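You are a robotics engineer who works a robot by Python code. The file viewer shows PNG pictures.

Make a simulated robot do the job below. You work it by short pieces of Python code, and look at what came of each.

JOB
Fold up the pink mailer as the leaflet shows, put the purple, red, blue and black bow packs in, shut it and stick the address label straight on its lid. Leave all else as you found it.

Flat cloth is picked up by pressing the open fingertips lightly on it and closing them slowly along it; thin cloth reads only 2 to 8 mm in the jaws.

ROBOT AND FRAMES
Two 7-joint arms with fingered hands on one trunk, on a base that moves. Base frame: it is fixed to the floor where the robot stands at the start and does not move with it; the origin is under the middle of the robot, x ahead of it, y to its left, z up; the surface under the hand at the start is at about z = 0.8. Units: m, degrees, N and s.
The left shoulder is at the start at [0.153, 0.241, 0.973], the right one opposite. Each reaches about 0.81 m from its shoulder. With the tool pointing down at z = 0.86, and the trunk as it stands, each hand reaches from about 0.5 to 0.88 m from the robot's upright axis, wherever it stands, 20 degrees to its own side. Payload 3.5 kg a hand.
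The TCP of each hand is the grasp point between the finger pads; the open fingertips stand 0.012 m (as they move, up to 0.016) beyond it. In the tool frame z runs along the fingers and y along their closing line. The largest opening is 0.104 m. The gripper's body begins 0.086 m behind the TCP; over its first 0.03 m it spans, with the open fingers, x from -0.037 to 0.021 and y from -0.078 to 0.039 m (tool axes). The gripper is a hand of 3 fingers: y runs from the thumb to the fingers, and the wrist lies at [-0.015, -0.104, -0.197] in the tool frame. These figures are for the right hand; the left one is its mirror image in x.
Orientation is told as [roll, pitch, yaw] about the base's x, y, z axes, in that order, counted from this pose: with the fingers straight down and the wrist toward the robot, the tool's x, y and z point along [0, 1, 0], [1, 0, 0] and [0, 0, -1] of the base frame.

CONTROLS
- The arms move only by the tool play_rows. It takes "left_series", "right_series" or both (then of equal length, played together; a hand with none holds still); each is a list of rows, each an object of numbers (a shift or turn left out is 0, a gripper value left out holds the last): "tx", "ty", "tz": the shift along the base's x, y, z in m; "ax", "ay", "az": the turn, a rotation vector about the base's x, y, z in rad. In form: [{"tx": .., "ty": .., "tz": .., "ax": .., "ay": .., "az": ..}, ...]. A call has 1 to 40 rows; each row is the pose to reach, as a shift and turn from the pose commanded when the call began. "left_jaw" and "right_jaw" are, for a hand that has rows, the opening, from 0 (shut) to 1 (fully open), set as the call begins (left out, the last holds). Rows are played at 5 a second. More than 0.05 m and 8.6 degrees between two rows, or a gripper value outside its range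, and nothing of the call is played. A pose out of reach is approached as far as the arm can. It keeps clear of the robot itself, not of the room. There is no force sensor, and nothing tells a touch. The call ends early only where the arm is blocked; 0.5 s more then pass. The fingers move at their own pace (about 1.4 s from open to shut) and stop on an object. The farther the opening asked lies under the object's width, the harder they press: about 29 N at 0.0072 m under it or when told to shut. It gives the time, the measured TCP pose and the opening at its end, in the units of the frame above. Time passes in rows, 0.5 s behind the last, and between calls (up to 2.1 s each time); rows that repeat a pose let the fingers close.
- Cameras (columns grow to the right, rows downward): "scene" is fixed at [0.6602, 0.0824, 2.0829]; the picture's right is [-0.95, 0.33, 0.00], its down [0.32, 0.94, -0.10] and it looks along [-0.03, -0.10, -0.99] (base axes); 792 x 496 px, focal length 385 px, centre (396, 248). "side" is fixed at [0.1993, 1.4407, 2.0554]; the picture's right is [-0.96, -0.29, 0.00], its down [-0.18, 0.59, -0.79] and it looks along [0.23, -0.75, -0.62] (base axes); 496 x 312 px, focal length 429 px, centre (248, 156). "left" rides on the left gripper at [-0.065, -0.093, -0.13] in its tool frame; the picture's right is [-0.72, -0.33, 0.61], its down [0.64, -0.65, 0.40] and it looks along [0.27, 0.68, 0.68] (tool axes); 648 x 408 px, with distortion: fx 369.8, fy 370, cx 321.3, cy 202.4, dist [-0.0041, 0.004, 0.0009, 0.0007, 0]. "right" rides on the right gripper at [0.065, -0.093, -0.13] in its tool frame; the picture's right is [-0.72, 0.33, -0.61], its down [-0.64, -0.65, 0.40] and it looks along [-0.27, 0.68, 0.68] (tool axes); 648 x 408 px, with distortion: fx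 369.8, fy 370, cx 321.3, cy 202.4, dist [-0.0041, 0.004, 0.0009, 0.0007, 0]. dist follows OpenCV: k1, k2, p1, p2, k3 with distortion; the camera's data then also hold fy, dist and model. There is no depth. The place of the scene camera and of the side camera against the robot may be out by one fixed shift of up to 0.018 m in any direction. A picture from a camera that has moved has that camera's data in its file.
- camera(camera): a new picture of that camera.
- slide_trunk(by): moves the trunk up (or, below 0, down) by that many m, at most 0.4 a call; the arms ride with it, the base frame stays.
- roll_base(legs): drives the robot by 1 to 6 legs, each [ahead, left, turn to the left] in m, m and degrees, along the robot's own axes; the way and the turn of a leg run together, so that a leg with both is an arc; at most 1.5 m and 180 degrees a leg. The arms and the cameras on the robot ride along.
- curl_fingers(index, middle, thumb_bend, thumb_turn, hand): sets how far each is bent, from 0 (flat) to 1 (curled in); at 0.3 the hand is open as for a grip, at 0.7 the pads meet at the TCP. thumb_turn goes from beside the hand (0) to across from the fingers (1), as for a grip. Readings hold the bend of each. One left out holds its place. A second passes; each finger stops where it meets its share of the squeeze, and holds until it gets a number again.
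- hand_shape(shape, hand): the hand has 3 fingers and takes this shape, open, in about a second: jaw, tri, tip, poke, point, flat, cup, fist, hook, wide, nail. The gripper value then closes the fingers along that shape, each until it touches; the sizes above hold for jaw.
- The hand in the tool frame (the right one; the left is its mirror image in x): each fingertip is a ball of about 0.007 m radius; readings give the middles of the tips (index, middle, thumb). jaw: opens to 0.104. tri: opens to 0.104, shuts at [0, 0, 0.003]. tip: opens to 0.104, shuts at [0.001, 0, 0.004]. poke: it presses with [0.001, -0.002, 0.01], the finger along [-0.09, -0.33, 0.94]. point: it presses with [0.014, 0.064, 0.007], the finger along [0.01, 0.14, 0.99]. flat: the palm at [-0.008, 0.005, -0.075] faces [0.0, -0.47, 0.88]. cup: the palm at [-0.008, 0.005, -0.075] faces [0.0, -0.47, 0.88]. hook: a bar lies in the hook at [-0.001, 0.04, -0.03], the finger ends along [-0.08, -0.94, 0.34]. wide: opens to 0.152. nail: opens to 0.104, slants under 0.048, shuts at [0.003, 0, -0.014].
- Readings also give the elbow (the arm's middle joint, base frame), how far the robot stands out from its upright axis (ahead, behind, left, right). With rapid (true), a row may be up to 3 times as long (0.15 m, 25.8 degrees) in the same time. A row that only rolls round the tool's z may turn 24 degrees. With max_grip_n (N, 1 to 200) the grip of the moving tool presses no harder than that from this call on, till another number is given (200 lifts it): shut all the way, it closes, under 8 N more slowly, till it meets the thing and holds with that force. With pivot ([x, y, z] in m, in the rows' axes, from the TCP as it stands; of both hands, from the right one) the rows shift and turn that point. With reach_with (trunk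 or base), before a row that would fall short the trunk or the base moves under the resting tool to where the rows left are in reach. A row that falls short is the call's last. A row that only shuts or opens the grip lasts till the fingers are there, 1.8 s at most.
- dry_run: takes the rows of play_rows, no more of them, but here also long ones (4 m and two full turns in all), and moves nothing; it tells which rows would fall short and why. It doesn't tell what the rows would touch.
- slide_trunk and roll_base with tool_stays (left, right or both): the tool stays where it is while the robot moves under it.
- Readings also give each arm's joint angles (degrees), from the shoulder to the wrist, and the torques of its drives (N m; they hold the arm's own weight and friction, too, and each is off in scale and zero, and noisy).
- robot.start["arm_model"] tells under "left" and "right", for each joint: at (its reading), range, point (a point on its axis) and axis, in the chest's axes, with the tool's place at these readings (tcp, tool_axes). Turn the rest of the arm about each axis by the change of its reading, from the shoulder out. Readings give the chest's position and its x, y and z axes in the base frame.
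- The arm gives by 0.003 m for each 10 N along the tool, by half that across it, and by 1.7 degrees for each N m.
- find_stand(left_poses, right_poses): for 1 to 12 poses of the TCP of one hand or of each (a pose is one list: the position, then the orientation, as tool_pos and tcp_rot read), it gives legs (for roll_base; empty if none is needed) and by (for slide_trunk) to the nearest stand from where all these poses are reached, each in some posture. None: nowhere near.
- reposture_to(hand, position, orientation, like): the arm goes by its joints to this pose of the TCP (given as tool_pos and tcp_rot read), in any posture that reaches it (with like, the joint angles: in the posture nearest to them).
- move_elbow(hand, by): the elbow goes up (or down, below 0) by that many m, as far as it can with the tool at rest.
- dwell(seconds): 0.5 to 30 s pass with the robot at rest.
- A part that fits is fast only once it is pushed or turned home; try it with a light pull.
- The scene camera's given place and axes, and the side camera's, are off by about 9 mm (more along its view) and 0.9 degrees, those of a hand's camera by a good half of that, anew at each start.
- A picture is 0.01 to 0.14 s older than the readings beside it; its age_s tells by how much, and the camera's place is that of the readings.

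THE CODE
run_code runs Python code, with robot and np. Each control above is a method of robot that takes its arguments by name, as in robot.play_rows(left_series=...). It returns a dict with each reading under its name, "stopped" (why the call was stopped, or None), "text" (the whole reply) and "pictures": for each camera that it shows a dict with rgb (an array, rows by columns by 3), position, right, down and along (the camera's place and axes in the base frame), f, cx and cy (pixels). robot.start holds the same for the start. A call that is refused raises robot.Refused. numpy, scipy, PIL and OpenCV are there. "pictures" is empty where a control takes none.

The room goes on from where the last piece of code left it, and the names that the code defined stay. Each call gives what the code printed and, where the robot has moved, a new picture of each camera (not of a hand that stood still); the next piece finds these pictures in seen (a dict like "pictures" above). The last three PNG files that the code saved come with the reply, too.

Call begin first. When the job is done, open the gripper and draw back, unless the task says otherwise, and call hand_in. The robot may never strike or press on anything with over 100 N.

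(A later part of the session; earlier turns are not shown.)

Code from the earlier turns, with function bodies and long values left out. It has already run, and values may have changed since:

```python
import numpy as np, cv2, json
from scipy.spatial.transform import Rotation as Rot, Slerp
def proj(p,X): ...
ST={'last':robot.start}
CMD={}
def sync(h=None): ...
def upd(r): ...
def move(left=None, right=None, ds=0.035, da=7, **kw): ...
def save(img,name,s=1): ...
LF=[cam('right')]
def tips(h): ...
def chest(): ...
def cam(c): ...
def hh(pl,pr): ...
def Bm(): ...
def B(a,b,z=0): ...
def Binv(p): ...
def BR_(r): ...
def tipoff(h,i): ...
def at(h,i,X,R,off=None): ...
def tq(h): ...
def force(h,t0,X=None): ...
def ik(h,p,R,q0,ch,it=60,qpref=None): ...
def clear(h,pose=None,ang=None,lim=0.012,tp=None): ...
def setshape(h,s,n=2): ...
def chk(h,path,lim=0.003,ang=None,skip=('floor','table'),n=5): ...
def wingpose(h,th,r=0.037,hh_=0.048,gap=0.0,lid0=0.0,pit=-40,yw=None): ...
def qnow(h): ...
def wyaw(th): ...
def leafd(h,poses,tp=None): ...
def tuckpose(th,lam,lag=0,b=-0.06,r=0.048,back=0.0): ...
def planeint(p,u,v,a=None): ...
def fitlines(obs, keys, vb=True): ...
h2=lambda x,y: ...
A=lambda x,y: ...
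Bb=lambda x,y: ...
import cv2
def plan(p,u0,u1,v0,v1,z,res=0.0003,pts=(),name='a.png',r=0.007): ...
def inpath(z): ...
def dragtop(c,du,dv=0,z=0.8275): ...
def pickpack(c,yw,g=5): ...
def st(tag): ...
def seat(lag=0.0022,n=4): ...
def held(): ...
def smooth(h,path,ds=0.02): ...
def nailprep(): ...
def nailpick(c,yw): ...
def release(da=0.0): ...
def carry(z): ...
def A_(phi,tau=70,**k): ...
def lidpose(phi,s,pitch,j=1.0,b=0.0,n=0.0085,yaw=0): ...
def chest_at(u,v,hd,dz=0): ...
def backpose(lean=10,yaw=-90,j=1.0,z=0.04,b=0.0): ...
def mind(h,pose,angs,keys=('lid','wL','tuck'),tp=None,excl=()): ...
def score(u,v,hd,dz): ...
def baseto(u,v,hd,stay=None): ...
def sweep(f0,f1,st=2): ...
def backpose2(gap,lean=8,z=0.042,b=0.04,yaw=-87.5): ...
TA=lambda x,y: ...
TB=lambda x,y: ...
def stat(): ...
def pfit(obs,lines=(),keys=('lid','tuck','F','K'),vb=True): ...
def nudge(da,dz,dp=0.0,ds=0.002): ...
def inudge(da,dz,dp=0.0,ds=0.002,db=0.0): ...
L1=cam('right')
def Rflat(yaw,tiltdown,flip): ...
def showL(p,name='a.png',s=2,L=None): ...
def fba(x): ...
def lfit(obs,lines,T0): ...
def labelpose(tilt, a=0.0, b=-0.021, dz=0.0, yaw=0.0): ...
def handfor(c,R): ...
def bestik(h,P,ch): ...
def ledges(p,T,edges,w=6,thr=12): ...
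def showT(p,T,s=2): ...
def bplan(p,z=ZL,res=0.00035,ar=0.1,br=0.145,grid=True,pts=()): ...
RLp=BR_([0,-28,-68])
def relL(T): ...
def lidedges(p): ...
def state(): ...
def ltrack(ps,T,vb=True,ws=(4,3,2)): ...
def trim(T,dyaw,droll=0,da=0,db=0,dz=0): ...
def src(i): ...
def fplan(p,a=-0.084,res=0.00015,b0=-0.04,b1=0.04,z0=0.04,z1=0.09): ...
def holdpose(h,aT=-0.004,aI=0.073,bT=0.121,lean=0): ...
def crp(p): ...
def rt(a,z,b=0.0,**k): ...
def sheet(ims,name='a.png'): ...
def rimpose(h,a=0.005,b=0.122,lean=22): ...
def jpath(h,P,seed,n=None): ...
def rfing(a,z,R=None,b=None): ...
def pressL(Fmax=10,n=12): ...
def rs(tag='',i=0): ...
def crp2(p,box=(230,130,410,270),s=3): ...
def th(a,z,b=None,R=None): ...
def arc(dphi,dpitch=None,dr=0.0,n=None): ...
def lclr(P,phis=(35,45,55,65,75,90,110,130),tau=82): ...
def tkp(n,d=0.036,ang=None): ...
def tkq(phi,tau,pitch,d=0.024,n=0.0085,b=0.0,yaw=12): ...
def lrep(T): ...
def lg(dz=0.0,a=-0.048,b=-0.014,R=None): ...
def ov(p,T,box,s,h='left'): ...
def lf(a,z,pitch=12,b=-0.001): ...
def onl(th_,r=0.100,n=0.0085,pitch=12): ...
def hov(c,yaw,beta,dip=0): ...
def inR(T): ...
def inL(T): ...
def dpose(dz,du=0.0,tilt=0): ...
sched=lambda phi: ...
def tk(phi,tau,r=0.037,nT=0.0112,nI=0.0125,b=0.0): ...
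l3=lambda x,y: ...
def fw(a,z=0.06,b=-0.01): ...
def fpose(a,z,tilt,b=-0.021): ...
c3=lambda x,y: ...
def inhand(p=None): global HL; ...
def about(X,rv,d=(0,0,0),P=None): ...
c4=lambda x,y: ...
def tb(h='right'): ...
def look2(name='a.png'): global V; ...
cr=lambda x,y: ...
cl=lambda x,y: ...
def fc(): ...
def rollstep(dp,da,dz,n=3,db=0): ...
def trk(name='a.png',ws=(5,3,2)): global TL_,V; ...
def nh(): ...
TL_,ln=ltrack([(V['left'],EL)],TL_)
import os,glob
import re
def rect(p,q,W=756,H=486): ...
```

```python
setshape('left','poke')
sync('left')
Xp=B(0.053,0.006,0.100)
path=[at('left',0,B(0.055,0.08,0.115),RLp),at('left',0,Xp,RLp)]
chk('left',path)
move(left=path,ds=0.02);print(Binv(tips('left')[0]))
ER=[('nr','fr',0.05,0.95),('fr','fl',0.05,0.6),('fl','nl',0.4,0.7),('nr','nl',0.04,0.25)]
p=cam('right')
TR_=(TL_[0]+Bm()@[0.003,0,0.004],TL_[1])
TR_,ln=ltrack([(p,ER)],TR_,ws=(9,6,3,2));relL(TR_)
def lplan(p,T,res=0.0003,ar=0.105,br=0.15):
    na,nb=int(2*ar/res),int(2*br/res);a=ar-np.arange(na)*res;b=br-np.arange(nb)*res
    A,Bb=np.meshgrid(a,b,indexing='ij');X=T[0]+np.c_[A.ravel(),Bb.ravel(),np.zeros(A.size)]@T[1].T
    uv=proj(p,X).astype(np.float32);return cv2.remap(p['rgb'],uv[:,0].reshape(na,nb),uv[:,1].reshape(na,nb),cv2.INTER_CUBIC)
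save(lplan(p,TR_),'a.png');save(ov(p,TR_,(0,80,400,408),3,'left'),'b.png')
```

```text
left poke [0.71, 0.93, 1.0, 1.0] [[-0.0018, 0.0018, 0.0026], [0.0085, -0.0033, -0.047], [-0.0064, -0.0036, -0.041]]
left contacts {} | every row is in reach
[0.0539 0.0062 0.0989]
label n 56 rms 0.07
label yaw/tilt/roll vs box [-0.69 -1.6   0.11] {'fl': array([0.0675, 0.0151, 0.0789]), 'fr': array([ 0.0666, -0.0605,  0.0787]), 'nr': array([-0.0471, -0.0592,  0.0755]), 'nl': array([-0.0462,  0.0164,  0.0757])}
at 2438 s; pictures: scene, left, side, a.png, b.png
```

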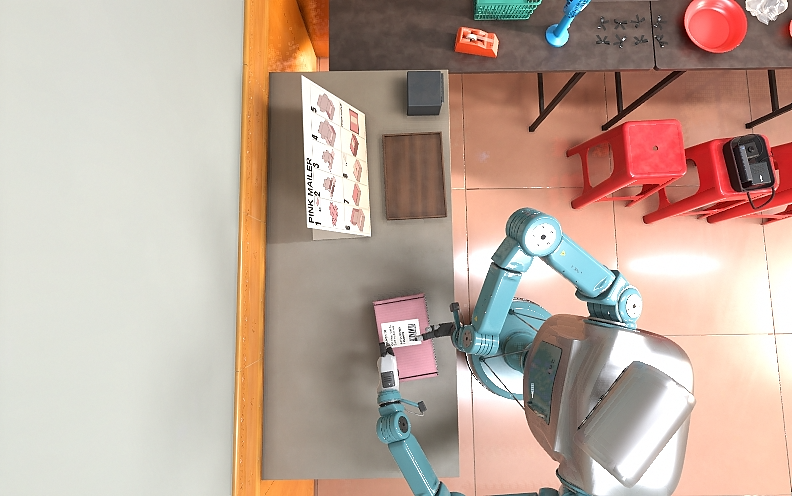

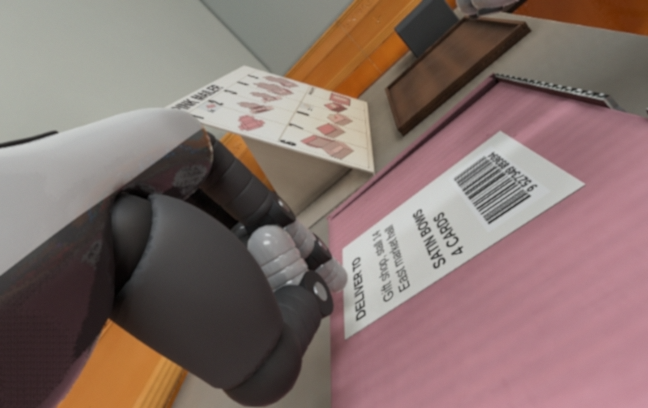

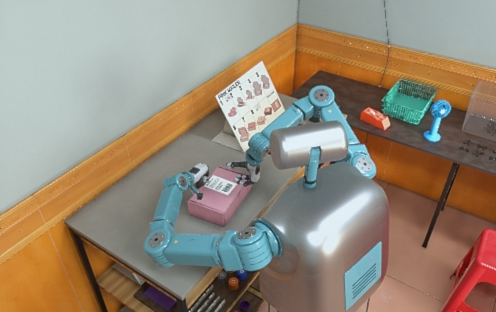

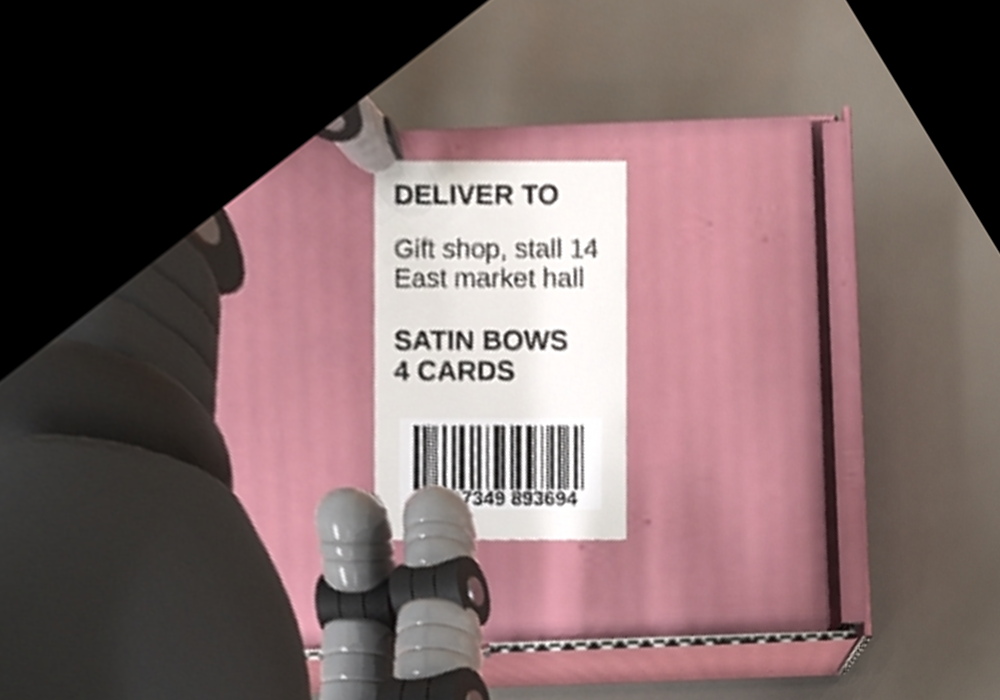

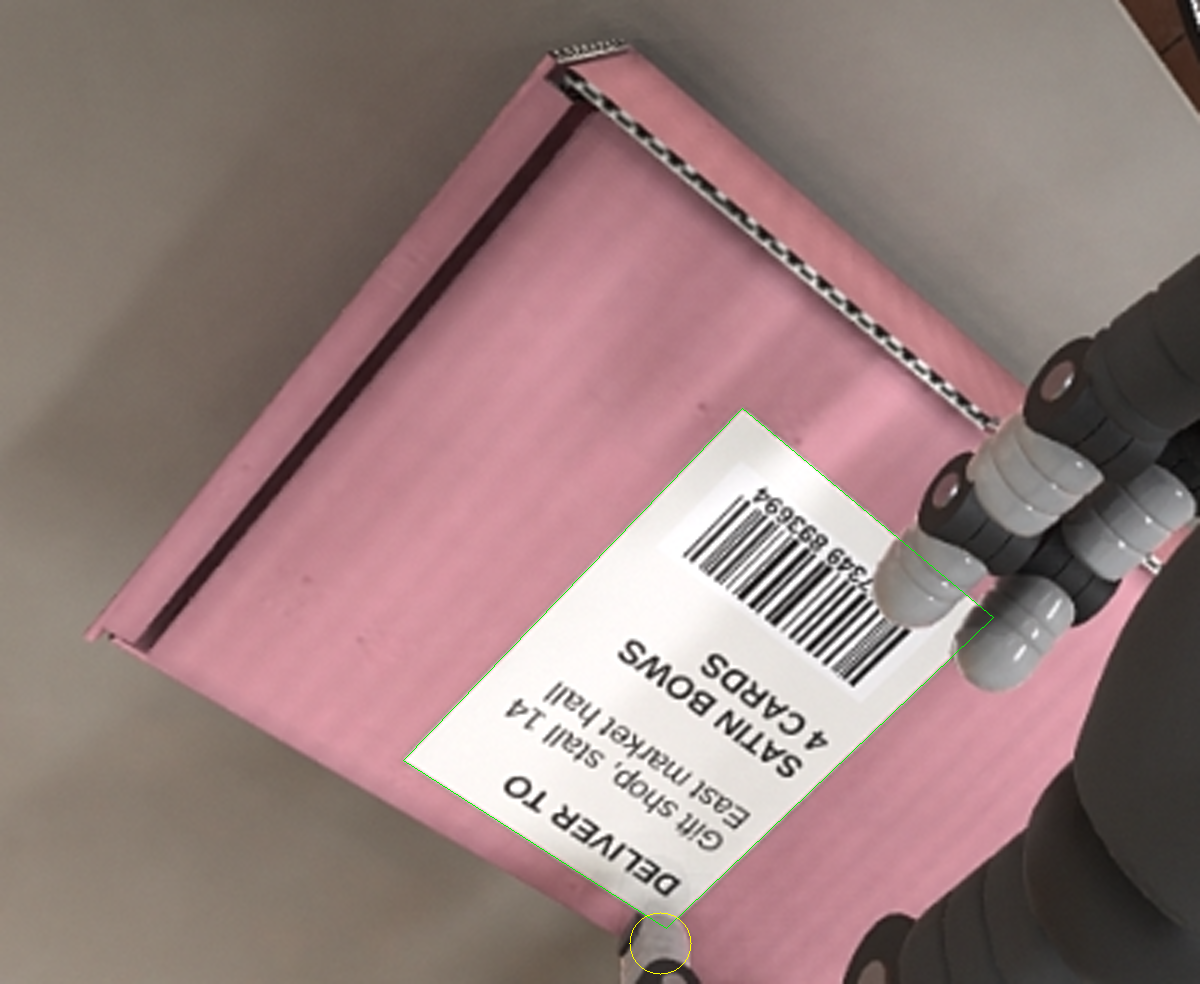

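```python
ER=[('nr','fr',0.05,0.95),('fr','fl',0.05,0.55),('fl','nl',0.4,0.7),('nr','nl',0.04,0.25)]
P_R0=p;T_R0=TR_
def lmeas(ws=(4,2),vb=True):
    global TR_,PR_
    PR_=cam('right')
    for k in ('position','right','down','along'): PR_[k]=P_R0[k]
    TR_,ln=ltrack([(PR_,ER)],TR_,vb=False,ws=ws)
    d=(TR_[0]-T_R0[0])@T_R0[1]*1000;r=Rot.from_matrix(T_R0[1].T@TR_[1]).as_rotvec(degrees=True)
    if vb: print('label d mm',d.round(2),'rot',r.round(2),'n',len(ln),end=' | ')
    return d,r
def lstep(da,db,dz,rz=0,n=1):
    P=CMD['left'];X=P[0]+P[1]@OL
    move(left=[about(X,[0,0,rz*k/n],np.array([da,db,dz])*k/n/1000,P) for k in range(1,n+1)])
def lc(): return Binv(CMD['left'][0]+CMD['left'][1]@OL)
OL=tipoff('left',0)
move(left=at('left',0,B(0.053,0.005,0.086),RLp,OL),ds=0.005)
q0=tq('left');lmeas();print(lc(),Binv(tips('left')[0]))
for k in range(16):
    s=-1 if k%2==0 else 1
    lstep(1.0*s,0,-0.3);d,r=lmeas();print(lc().round(4),Binv(tips('left')[0]).round(4),force('left',q0,tips('left')[0]).round(1))
    if np.linalg.norm(d[:2])>0.3: break
save(cv2.resize(cam('left')['rgb'][200:408,250:520],None,fx=4,fy=4,interpolation=cv2.INTER_CUBIC),'a.png')
```

```text
label d mm [0.01 0.23 0.2 ] rot [-0.04  0.03 -0.01] n 56 | [0.053 0.005 0.086] [0.0543 0.0049 0.0839]
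label d mm [-0.01  0.24  0.14] rot [-0.04 -0.   -0.02] n 56 | [0.052  0.005  0.0857] [0.0527 0.0063 0.0838] [-0.   0.7  0.7]
label d mm [0.03 0.17 0.15] rot [-0.02  0.03 -0.01] n 56 | [0.053  0.005  0.0854] [0.0547 0.0053 0.0842] [ 0.5 -0.1  0.3]
label d mm [-0.13  0.12  0.44] rot [-0.2   0.11 -0.01] n 56 | [0.052  0.005  0.0851] [0.0538 0.0057 0.0834] [-0.3  0.7  0.8]
label d mm [-0.22  0.02  0.59] rot [-0.28  0.18 -0.01] n 56 | [0.053  0.005  0.0848] [0.054  0.0055 0.0825] [0.6 0.2 0.3]
label d mm [0.04 0.22 0.11] rot [-0.02  0.01 -0.01] n 56 | [0.052  0.005  0.0845] [0.0523 0.0045 0.0843] [0.  0.3 0.5]
label d mm [0.04 0.22 0.13] rot [-0.01  0.01 -0.01] n 56 | [0.053  0.005  0.0842] [0.0533 0.0054 0.0847] [0.8 0.1 0.2]
label d mm [0.02 0.14 0.15] rot [-0.01  0.04  0.  ] n 56 | [0.052  0.005  0.0839] [0.0522 0.0051 0.083 ] [ 1.   0.2 -0. ]
label d mm [0.02 0.18 0.18] rot [-0.03  0.03 -0.  ] n 56 | [0.053  0.005  0.0836] [0.0547 0.0042 0.0815] [-0.1  1.   0.6]
label d mm [0.02 0.19 0.16] rot [-0.03  0.02 -0.01] n 56 | [0.052  0.005  0.0833] [0.0529 0.0045 0.0826] [0.1 0.2 0.2]
label d mm [0.07 0.23 0.09] rot [ 0.01  0.01 -0.01] n 56 | [0.053 0.005 0.083] [0.0538 0.0057 0.0816] [ 0.7 -0.2  0.3]
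label d mm [0.02 0.18 0.16] rot [-0.03  0.05 -0.  ] n 56 | [0.052  0.005  0.0827] [0.054  0.0046 0.082 ] [0.1 0.6 0.6]
label d mm [0.18 0.09 0.5 ] rot [-0.19  0.12 -0.16] n 56 | [0.053  0.005  0.0824] [0.053  0.005  0.0815] [0.4 0.6 0.7]
label d mm [0.35 0.17 0.14] rot [-0.07  0.07 -0.14] n 56 | [0.052  0.005  0.0821] [0.0543 0.0044 0.0817] [0.4 0.7 1.3]
at 2446 s; pictures: scene, left, side, a.png
```

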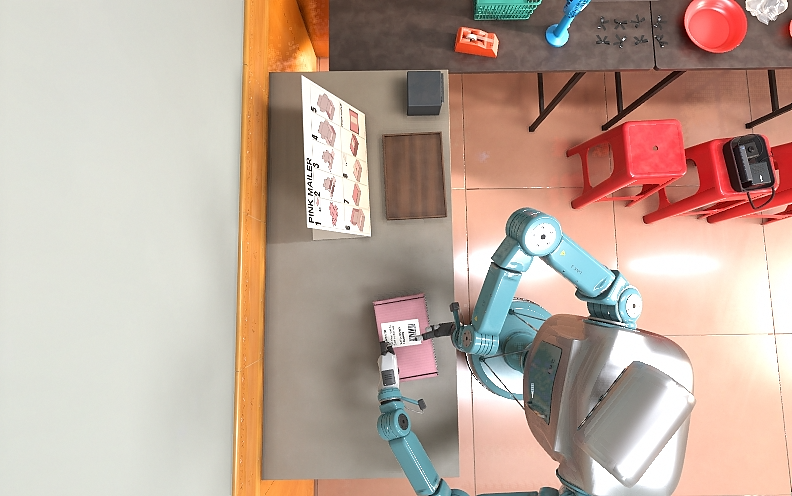

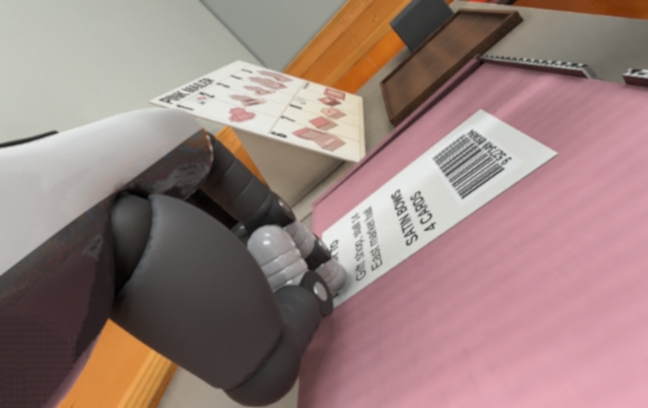

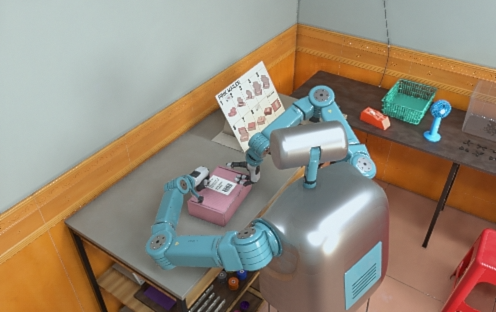

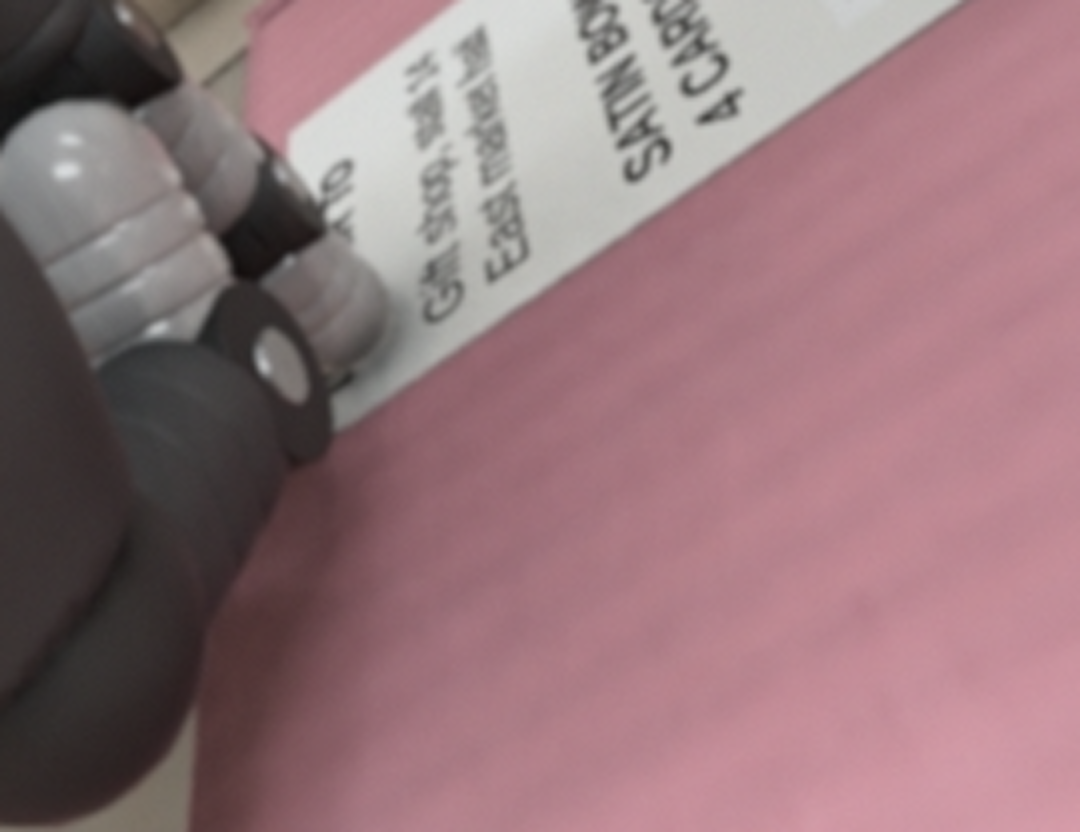

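```python
dp,_=lmeas(vb=False)
for k in range(5):
    lstep(-1.5,-0.4,-0.04,n=2);d,r=lmeas();print(lc().round(4),force('left',q0,tips('left')[0]).round(1))
    if d[0]-dp[0]>-0.5: lstep(0,0,-0.15)
    dp=d
save(lplan(PR_,TR_),'a.png')
```

```text
label d mm [0.39 0.19 0.17] rot [-0.1   0.08 -0.12] n 56 | [0.0505 0.0046 0.0821] [0.2 0.3 1.4]
label d mm [0.37 0.19 0.13] rot [-0.09  0.08 -0.15] n 56 | [0.049  0.0042 0.0819] [0.8 0.8 1.8]
label d mm [0.44 0.21 0.05] rot [-0.01  0.03 -0.17] n 56 | [0.0475 0.0038 0.0817] [0.2 0.2 0.8]
label d mm [0.3  0.13 0.21] rot [-0.14  0.1  -0.13] n 56 | [0.046  0.0034 0.0815] [ 0.6 -0.   1.3]
label d mm [0.44 0.25 0.08] rot [-0.04  0.06 -0.14] n 56 | [0.0445 0.003  0.0813] [0.7 1.1 3.5]
at 2452 s; pictures: scene, left, side, a.png
```

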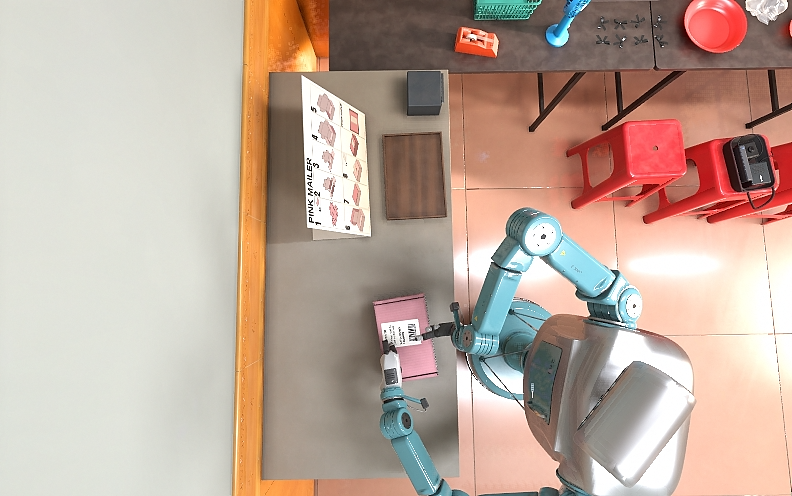

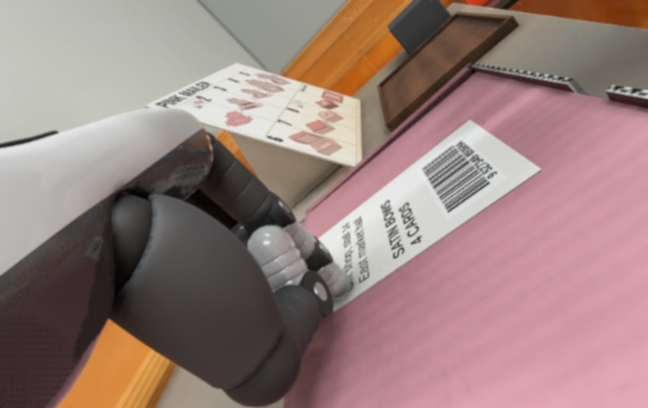

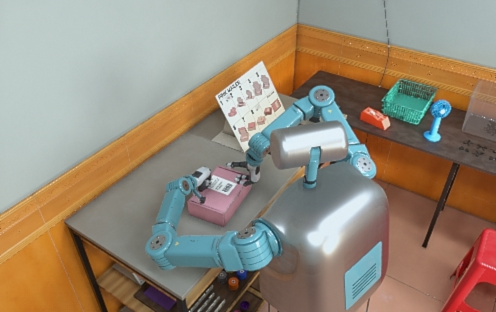

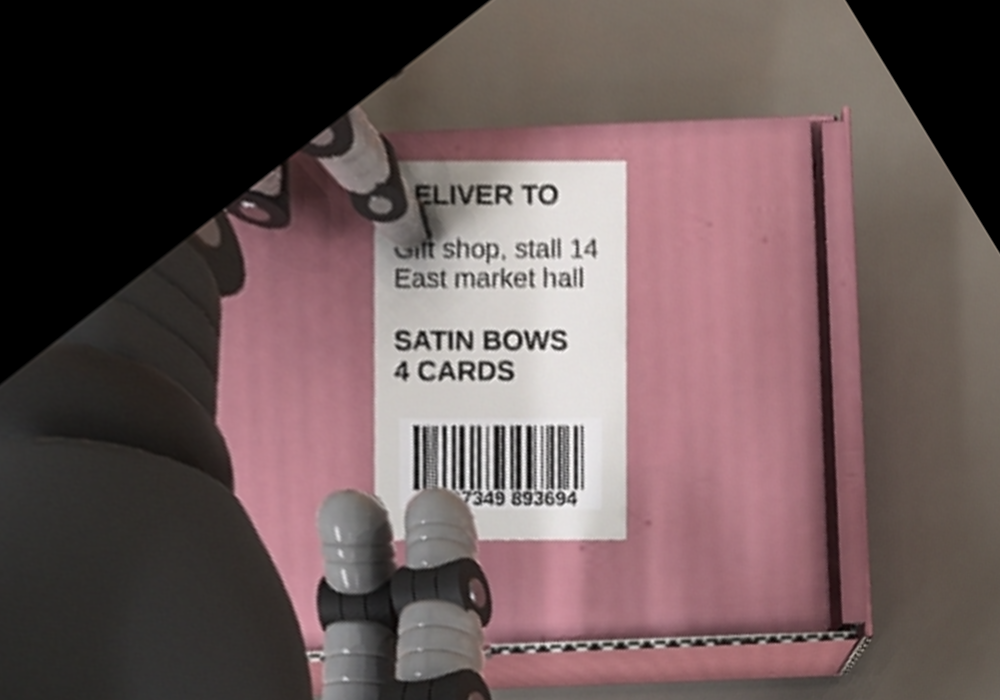

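```python
for k in range(3):
    upd(robot.dwell(seconds=0.5));print(force('left',q0,tips('left')[0]).round(1))
for k in range(5):
    lstep(0,0,0.5);d,r=lmeas();print(lc().round(4),force('left',q0,tips('left')[0]).round(1))
lstep(0,0,10,n=2)
for rp in ([0,-45,-68],[0,-50,-60],[0,-55,-68]):
    P=at('left',0,B(0.05,0.005,0.082),BR_(rp),OL);q,e=ik('left',*P,qnow('left'),chest());print(rp,q.round(0),round(e,1),'hh',round(hh(P,CMD['right']),3),clear('left',P,None,0.012))
    print([Binv(P[0]+P[1]@np.array(t)).round(4) for t in ST['last']['left_fingertips']])
save(cv2.resize(cam('right')['rgb'][290:408,140:340],None,fx=6,fy=6,interpolation=cv2.INTER_CUBIC),'a.png')
```

```text
[ 0.8 -0.3  5.1]
[ 1.1 -0.6  5.2]
[-1.4  0.9  6. ]
label d mm [ 0.56  0.11 -0.12] rot [-0.08 -0.01 -0.19] n 56 | [0.0445 0.003  0.0817] [-1.1  0.6  3.8]
label d mm [ 0.52  0.16 -0.14] rot [-0.05  0.   -0.2 ] n 56 | [0.0445 0.003  0.0822] [-0.5  1.7  3.2]
label d mm [ 0.42  0.2  -0.02] rot [-0.04 -0.01 -0.19] n 56 | [0.0445 0.003  0.0827] [0.1 0.7 0.9]
label d mm [0.36 0.19 0.01] rot [-0.02 -0.04 -0.15] n 56 | [0.0445 0.003  0.0832] [0.1 0.1 0.1]
label d mm [0.32 0.18 0.1 ] rot [-0.05 -0.02 -0.15] n 56 | [0.0445 0.003  0.0836] [0.2 0.4 0.3]
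[0, -45, -68] [ 42.  26. -40. 101.  51. -26. -11.] 0.0 hh 0.074 ['lid-idx13 0', 'SL-cam7 10', 'TL-cam7 10', 'IL-cam7 11']
[array([0.0492, 0.0054, 0.0804]), array([0.0451, 0.0447, 0.1135]), array([0.0335, 0.0357, 0.109 ])]
[0, -50, -60] [ 30.  14. -28. 104.  37. -27. -13.] 0.0 hh 0.072 ['F-cam7 -4', 'lid-thb22 -5', 'tuck-cam7 -1', 'eFL-cam7 -1', 'SL-cam7 -2', 'TL-cam7 -3', 'IL-cam7 -3', 'wL-cam7 1']
[array([0.0492, 0.0051, 0.0803]), array([0.0383, 0.0459, 0.11  ]), array([0.0283, 0.035 , 0.1059])]
[0, -55, -68] [ 41.  29. -45.  98.  72.  -8. -31.] 0.0 hh 0.083 ['F-cam7 -10', 'lid-thb22 -11', 'tuck-cam7 -1', 'eFL-cam7 -11', 'SL-cam7 -16', 'TL-cam7 -16', 'IL-cam7 -10', 'wL-cam7 -5']
[array([0.0493, 0.0051, 0.0803]), array([0.0432, 0.0492, 0.1063]), array([0.0319, 0.0396, 0.1026])]
at 2457 s; pictures: scene, left, side, a.png
```

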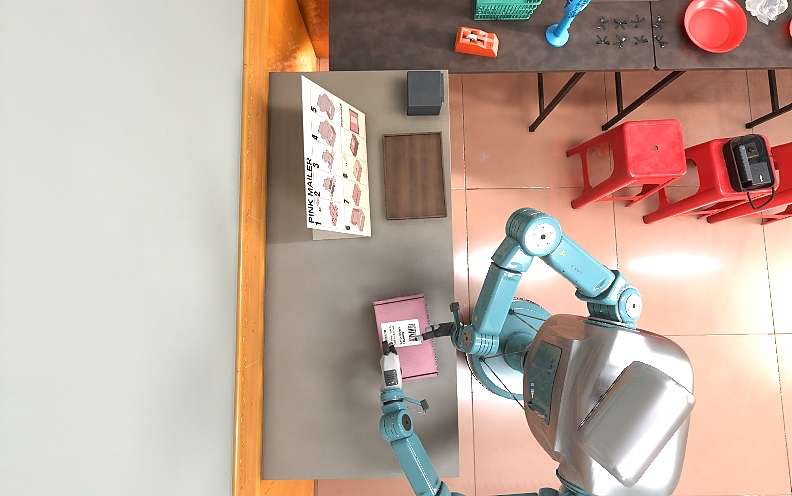

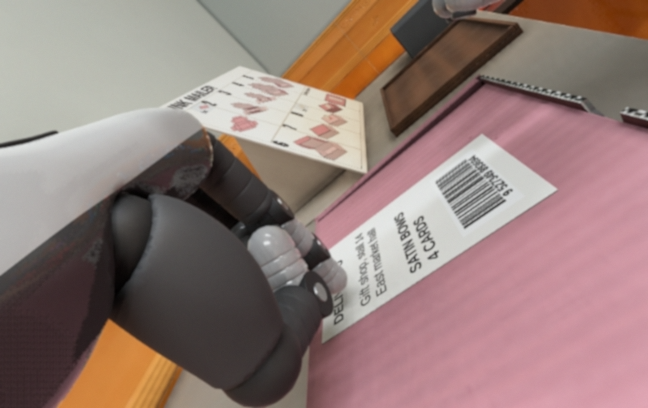

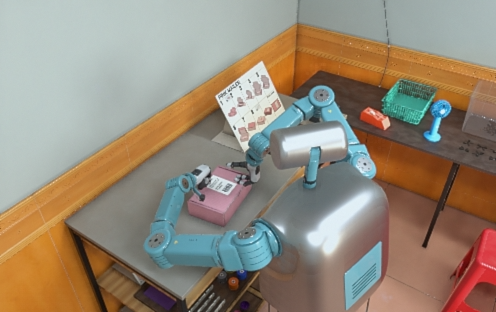

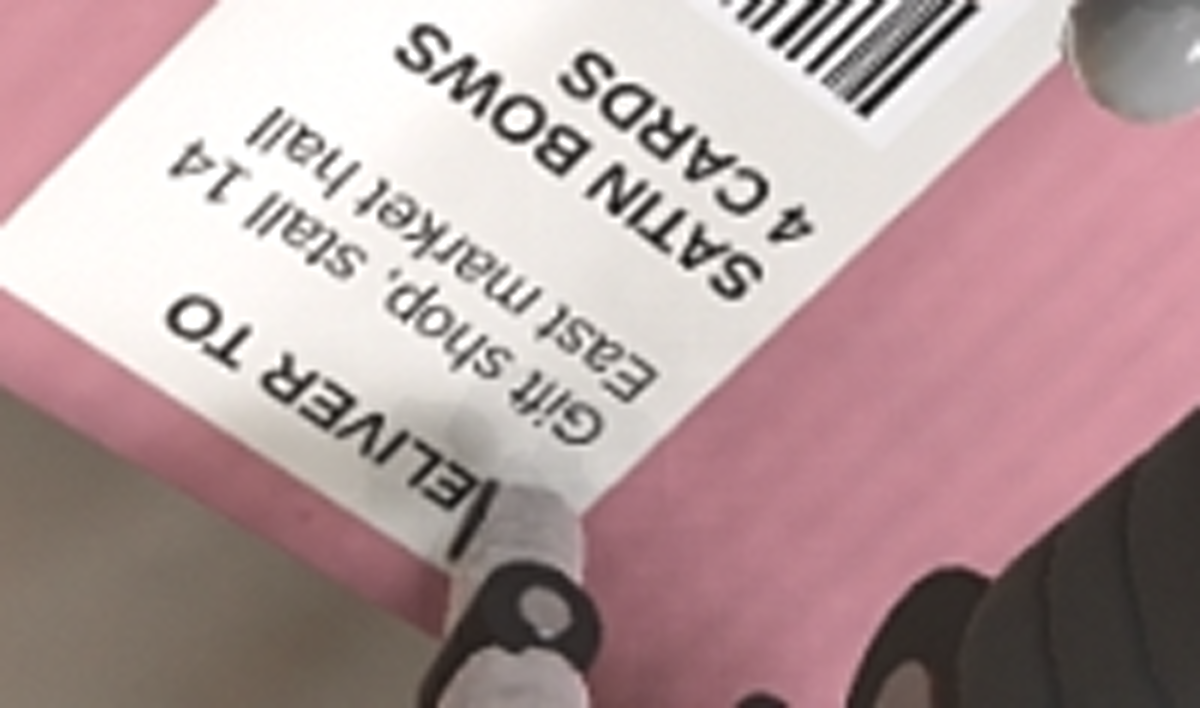

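```python
lstep(0,30,45,n=3)
setshape('left','point');sync('left')
OL=np.mean([np.array(upd(robot.dwell(seconds=0.5))['left_fingertips'][0]) for _ in range(2)],axis=0);print(OL)
for rp in ([0,-22,-68],[0,-26,-68],[0,-22,-80]):
    P=at('left',0,B(0.05,0.005,0.081),BR_(rp),OL);q,e=ik('left',*P,qnow('left'),chest());print(rp,q.round(0),round(e,1),'hh',round(hh(P,CMD['right']),3),clear('left',P,None,0.012))
    print([Binv(P[0]+P[1]@np.array(t)).round(4) for t in ST['last']['left_fingertips']])
# did the box or the label shift?
def shift(p0,p1,box):
    g=lambda p:cv2.cvtColor(p['rgb'][box[1]:box[3],box[0]:box[2]],cv2.COLOR_RGB2GRAY).astype(np.float32)
    M=np.eye(2,3,dtype=np.float32);cc,M=cv2.findTransformECC(g(p0),g(p1),M,cv2.MOTION_TRANSLATION,(3,100,1e-6),None,3);return M[:,2].round(2)
p=cam('right')
for n,b in dict(cornerF=(175,85,225,130),cornerB=(20,270,60,305),barcode=(232,240,285,295),deliver=(165,320,205,365),finger=(335,185,375,225)).items(): print(n,shift(P_R0,p,b))
```

```text
left point [0.29, 1.0, 0.99, 0.87] [[-0.0137, 0.0627, 0.0003], [0.0098, -0.0071, -0.0585], [-0.0185, 0.0313, -0.0272]]
[-0.0137  0.0627  0.0003]
[0, -22, -68] [ 61.  40. -59. 107.  51. -42.  12.] 0.0 hh 0.097 ['lid-idx13 1']
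[array([0.05 , 0.005, 0.081]), array([0.0393, 0.0942, 0.1094]), array([0.0308, 0.0397, 0.0947])]
[0, -26, -68] [ 58.  41. -59. 107.  49. -36.  12.] 0.0 hh 0.101 ['lid-idx13 1']
[array([0.05 , 0.005, 0.081]), array([0.0386, 0.0959, 0.1033]), array([0.0305, 0.0405, 0.092 ])]
[0, -22, -80] [ 72.  42. -71.  96.  83. -33. -17.] 0.0 hh 0.105 ['lid-idx13 1']
[array([0.05 , 0.005, 0.081]), array([0.0581, 0.0945, 0.1094]), array([0.0384, 0.043 , 0.0947])]
cornerF [0.25 0.29]
cornerB [0.37 0.19]
barcode [0.03 0.59]
deliver [-0.19  0.52]
finger [-0.  0.]
at 2464 s; pictures: scene, left, side
```

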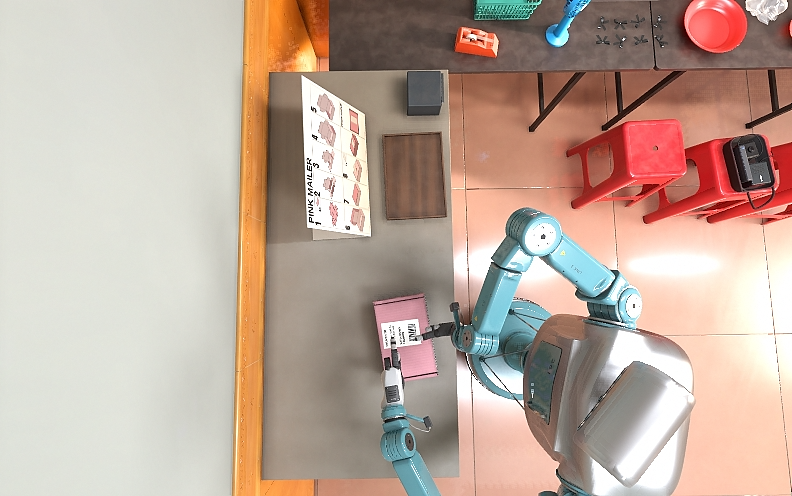

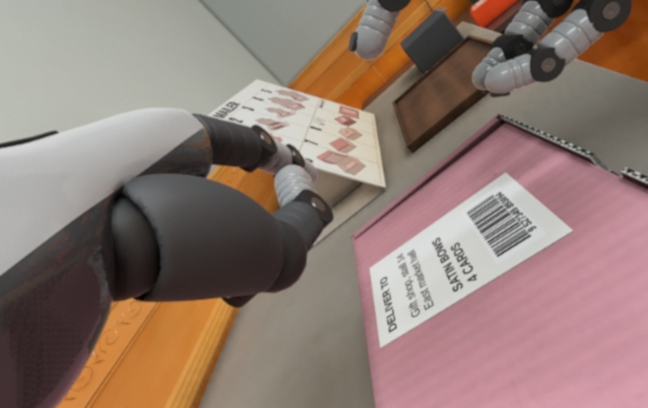

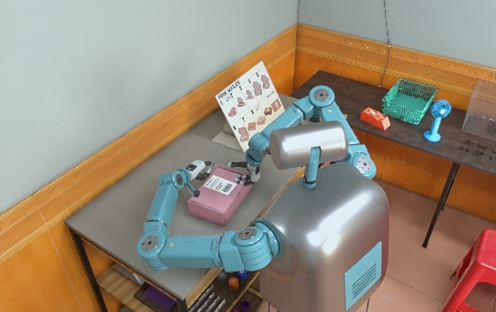

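```python
RLq=BR_([0,-20,-72])
move(left=[at('left',0,B(0.046,0.003,0.11),RLq,OL),at('left',0,B(0.046,0.003,0.092),RLq,OL)],ds=0.012)
move(left=at('left',0,B(0.046,0.003,0.0855),RLq,OL),ds=0.003)
q0=tq('left');d0,_=lmeas();print(lc(),Binv(tips('left')[0]))
hi=0
for k in range(22):
    s=-1 if k%2==0 else 1
    lstep(1.5*s,0,-0.3,n=2);d,r=lmeas();F=force('left',q0,tips('left')[0]);print(lc().round(4),Binv(tips('left')[0]).round(4),F.round(1))
    hi=hi+1 if F[2]>1.8 else 0
    if np.linalg.norm((d-d0)[:2])>0.5 or hi>=2 or F[2]>3: break
save(cv2.resize(PR_['rgb'][270:408,140:380],None,fx=5,fy=5,interpolation=cv2.INTER_CUBIC),'a.png')
```

```text
label d mm [0.3  0.19 0.15] rot [-0.06 -0.01 -0.15] n 56 | [0.046  0.003  0.0855] [0.0463 0.0019 0.0851]
label d mm [0.31 0.17 0.13] rot [-0.06 -0.03 -0.15] n 56 | [0.0445 0.003  0.0852] [0.0446 0.0025 0.0853] [ 1.6 -3.1 -1.5]
label d mm [0.32 0.18 0.13] rot [-0.05 -0.02 -0.15] n 56 | [0.046  0.003  0.0849] [0.0468 0.0029 0.086 ] [ 0.8 -0.8 -0.7]
label d mm [0.39 0.19 0.05] rot [-0.01 -0.03 -0.15] n 56 | [0.0445 0.003  0.0846] [0.0444 0.0017 0.0867] [ 1.2 -1.8 -0.8]
label d mm [0.35 0.19 0.1 ] rot [-0.01 -0.05 -0.16] n 56 | [0.046  0.003  0.0843] [0.0461 0.0017 0.0854] [ 0.6 -0.6 -0.5]
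label d mm [0.23 0.12 0.3 ] rot [-0.13  0.01 -0.16] n 56 | [0.0445 0.003  0.084 ] [0.0446 0.0009 0.085 ] [ 1.5 -2.9 -1.4]
label d mm [0.34 0.19 0.12] rot [-0.02 -0.03 -0.16] n 56 | [0.046  0.003  0.0837] [0.0461 0.0016 0.0849] [ 1.3 -0.9 -0.5]
label d mm [0.35 0.18 0.14] rot [-0.03 -0.02 -0.16] n 56 | [0.0445 0.003  0.0834] [0.044  0.0021 0.0831] [ 1.2 -2.3 -1.4]
label d mm [0.33 0.18 0.13] rot [-0.04 -0.03 -0.15] n 56 | [0.046  0.003  0.0831] [0.0463 0.0015 0.0839] [ 1.  -1.2 -0.8]
label d mm [0.27 0.17 0.2 ] rot [-0.08 -0.   -0.15] n 56 | [0.0445 0.003  0.0828] [0.0438 0.0023 0.0841] [ 1.4 -2.3 -1.1]
label d mm [0.3  0.14 0.16] rot [-0.08  0.   -0.15] n 56 | [0.046  0.003  0.0825] [0.0467 0.0021 0.0826] [ 0.5 -0.7 -0.3]
label d mm [0.32 0.18 0.13] rot [-0.03 -0.03 -0.15] n 56 | [0.0445 0.003  0.0822] [0.0446 0.0032 0.0826] [ 1.1 -1.9 -0.9]
label d mm [0.41 0.2  0.08] rot [-0.   -0.03 -0.16] n 56 | [0.046  0.003  0.0819] [0.0457 0.0018 0.0822] [ 1.3 -1.  -0.5]
label d mm [0.22 0.08 0.31] rot [-0.19  0.03 -0.17] n 56 | [0.0445 0.003  0.0816] [0.0434 0.0012 0.082 ] [ 0.1 -0.5 -0.1]
label d mm [0.17 0.07 0.43] rot [-0.2   0.03 -0.17] n 56 | [0.046  0.003  0.0813] [0.0463 0.0001 0.0817] [ 1.3 -0.9 -0.5]
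label d mm [0.32 0.18 0.13] rot [-0.06 -0.02 -0.16] n 56 | [0.0445 0.003  0.081 ] [0.0446 0.0013 0.0824] [ 2.  -2.9 -1.3]
label d mm [0.39 0.2  0.05] rot [-0.03 -0.03 -0.16] n 56 | [0.046  0.003  0.0807] [0.0468 0.002  0.081 ] [ 3.1 -3.7 -2.2]
label d mm [0.37 0.18 0.06] rot [-0.06  0.01 -0.16] n 56 | [0.0445 0.003  0.0804] [0.0448 0.0017 0.0802] [ 1.6 -2.3 -0.9]
label d mm [0.37 0.14 0.13] rot [-0.11  0.05 -0.17] n 56 | [0.046  0.003  0.0801] [0.0452 0.0023 0.0797] [ 1.1 -0.9 -0.3]
label d mm [0.36 0.19 0.08] rot [-0.02 -0.05 -0.16] n 56 | [0.0445 0.003  0.0798] [0.0442 0.0021 0.0803] [ 1.3 -2.5 -1.2]
label d mm [0.3  0.17 0.16] rot [-0.11  0.02 -0.16] n 56 | [0.046  0.003  0.0795] [0.0466 0.0022 0.0812] [ 1.  -0.2 -0.2]
label d mm [0.36 0.19 0.14] rot [-0.07  0.04 -0.12] n 56 | [0.0445 0.003  0.0792] [0.045  0.0019 0.0795] [ 2.2 -3.2 -1. ]
label d mm [0.41 0.16 0.07] rot [-0.09  0.04 -0.17] n 56 | [0.046  0.003  0.0789] [0.0462 0.0033 0.0794] [ 1.2 -1.2  0.1]
at 2481 s; pictures: scene, left, side, a.png
```

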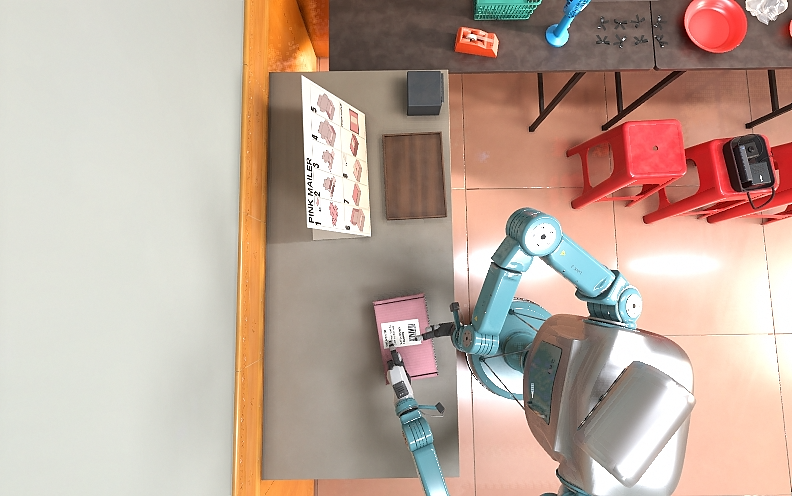

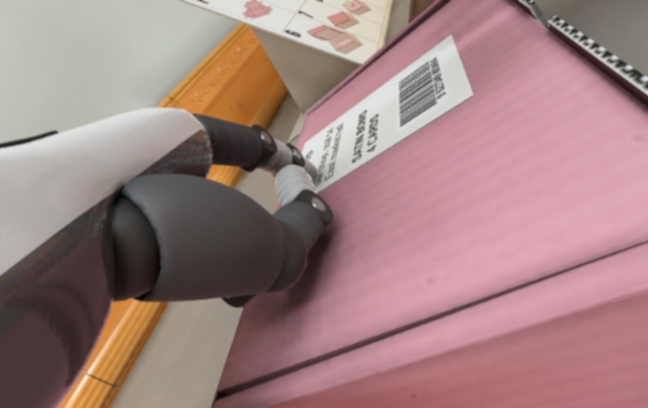

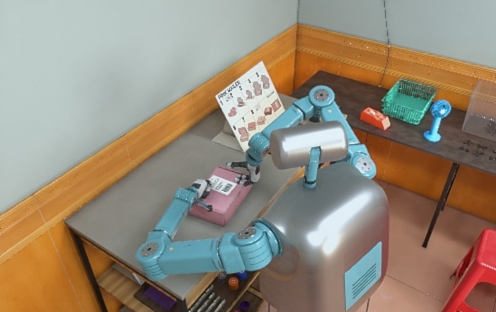

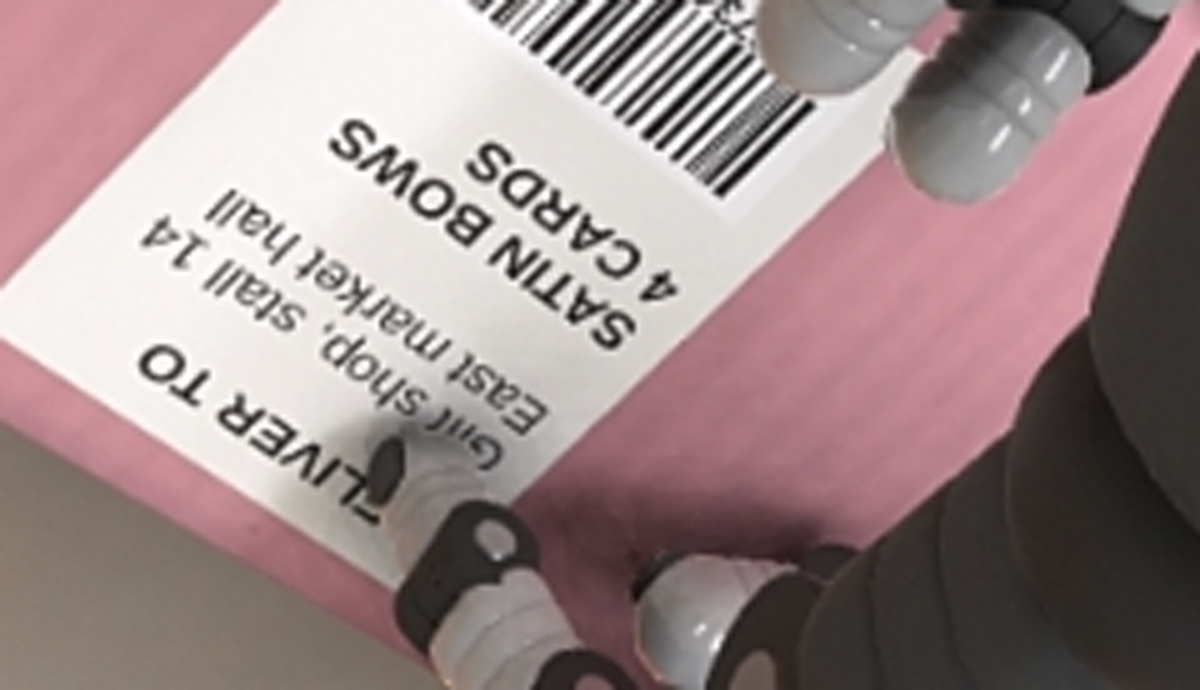

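```python
hi=0
for k in range(8):
    s=-1 if k%2==0 else 1
    lstep(1.5*s,0,-0.2,n=2);d,r=lmeas();F=force('left',q0,tips('left')[0]);fz=F[2]-0.48*F[1];print(lc().round(4),Binv(tips('left')[0]).round(4),F.round(1),'fz %.1f'%fz)
    hi=hi+1 if fz>1.5 else 0
    if np.linalg.norm((d-d0)[:2])>0.5 or hi>=2 or fz>3: break
save(cv2.resize(PR_['rgb'][270:408,140:380],None,fx=5,fy=5,interpolation=cv2.INTER_CUBIC),'a.png')
for n,b in dict(cornerF=(175,85,225,130),cornerB=(20,270,60,305),barcode=(232,240,285,295),deliver=(165,320,205,365)).items(): print(n,shift(P_R0,PR_,b))
```

```text
label d mm [0.36 0.16 0.11] rot [-0.11  0.04 -0.13] n 56 | [0.0445 0.003  0.0787] [0.0441 0.0024 0.08  ] [ 1.8 -2.1 -0.2] fz 0.9
label d mm [0.4  0.09 0.15] rot [-0.17  0.1  -0.19] n 56 | [0.046  0.003  0.0785] [0.0456 0.0021 0.0794] [ 0.9 -1.8  0.5] fz 1.3
label d mm [0.41 0.18 0.07] rot [-0.05  0.01 -0.13] n 56 | [0.0445 0.003  0.0783] [0.0458 0.0027 0.0792] [ 1.2 -1.5  0.3] fz 1.1
label d mm [ 0.47  0.17 -0.02] rot [-0.09  0.08 -0.17] n 56 | [0.046  0.003  0.0781] [0.0464 0.0039 0.0799] [ 0.5 -0.9  1.1] fz 1.5
label d mm [0.41 0.15 0.09] rot [-0.1   0.06 -0.15] n 56 | [0.0445 0.003  0.0779] [0.0451 0.0014 0.0798] [ 1.8 -2.1  0.8] fz 1.8
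cornerF [0.13 0.29]
cornerB [0.15 0.27]
barcode [-0.11  0.65]
deliver [-0.29  0.48]
at 2485 s; pictures: scene, left, side, a.png
```

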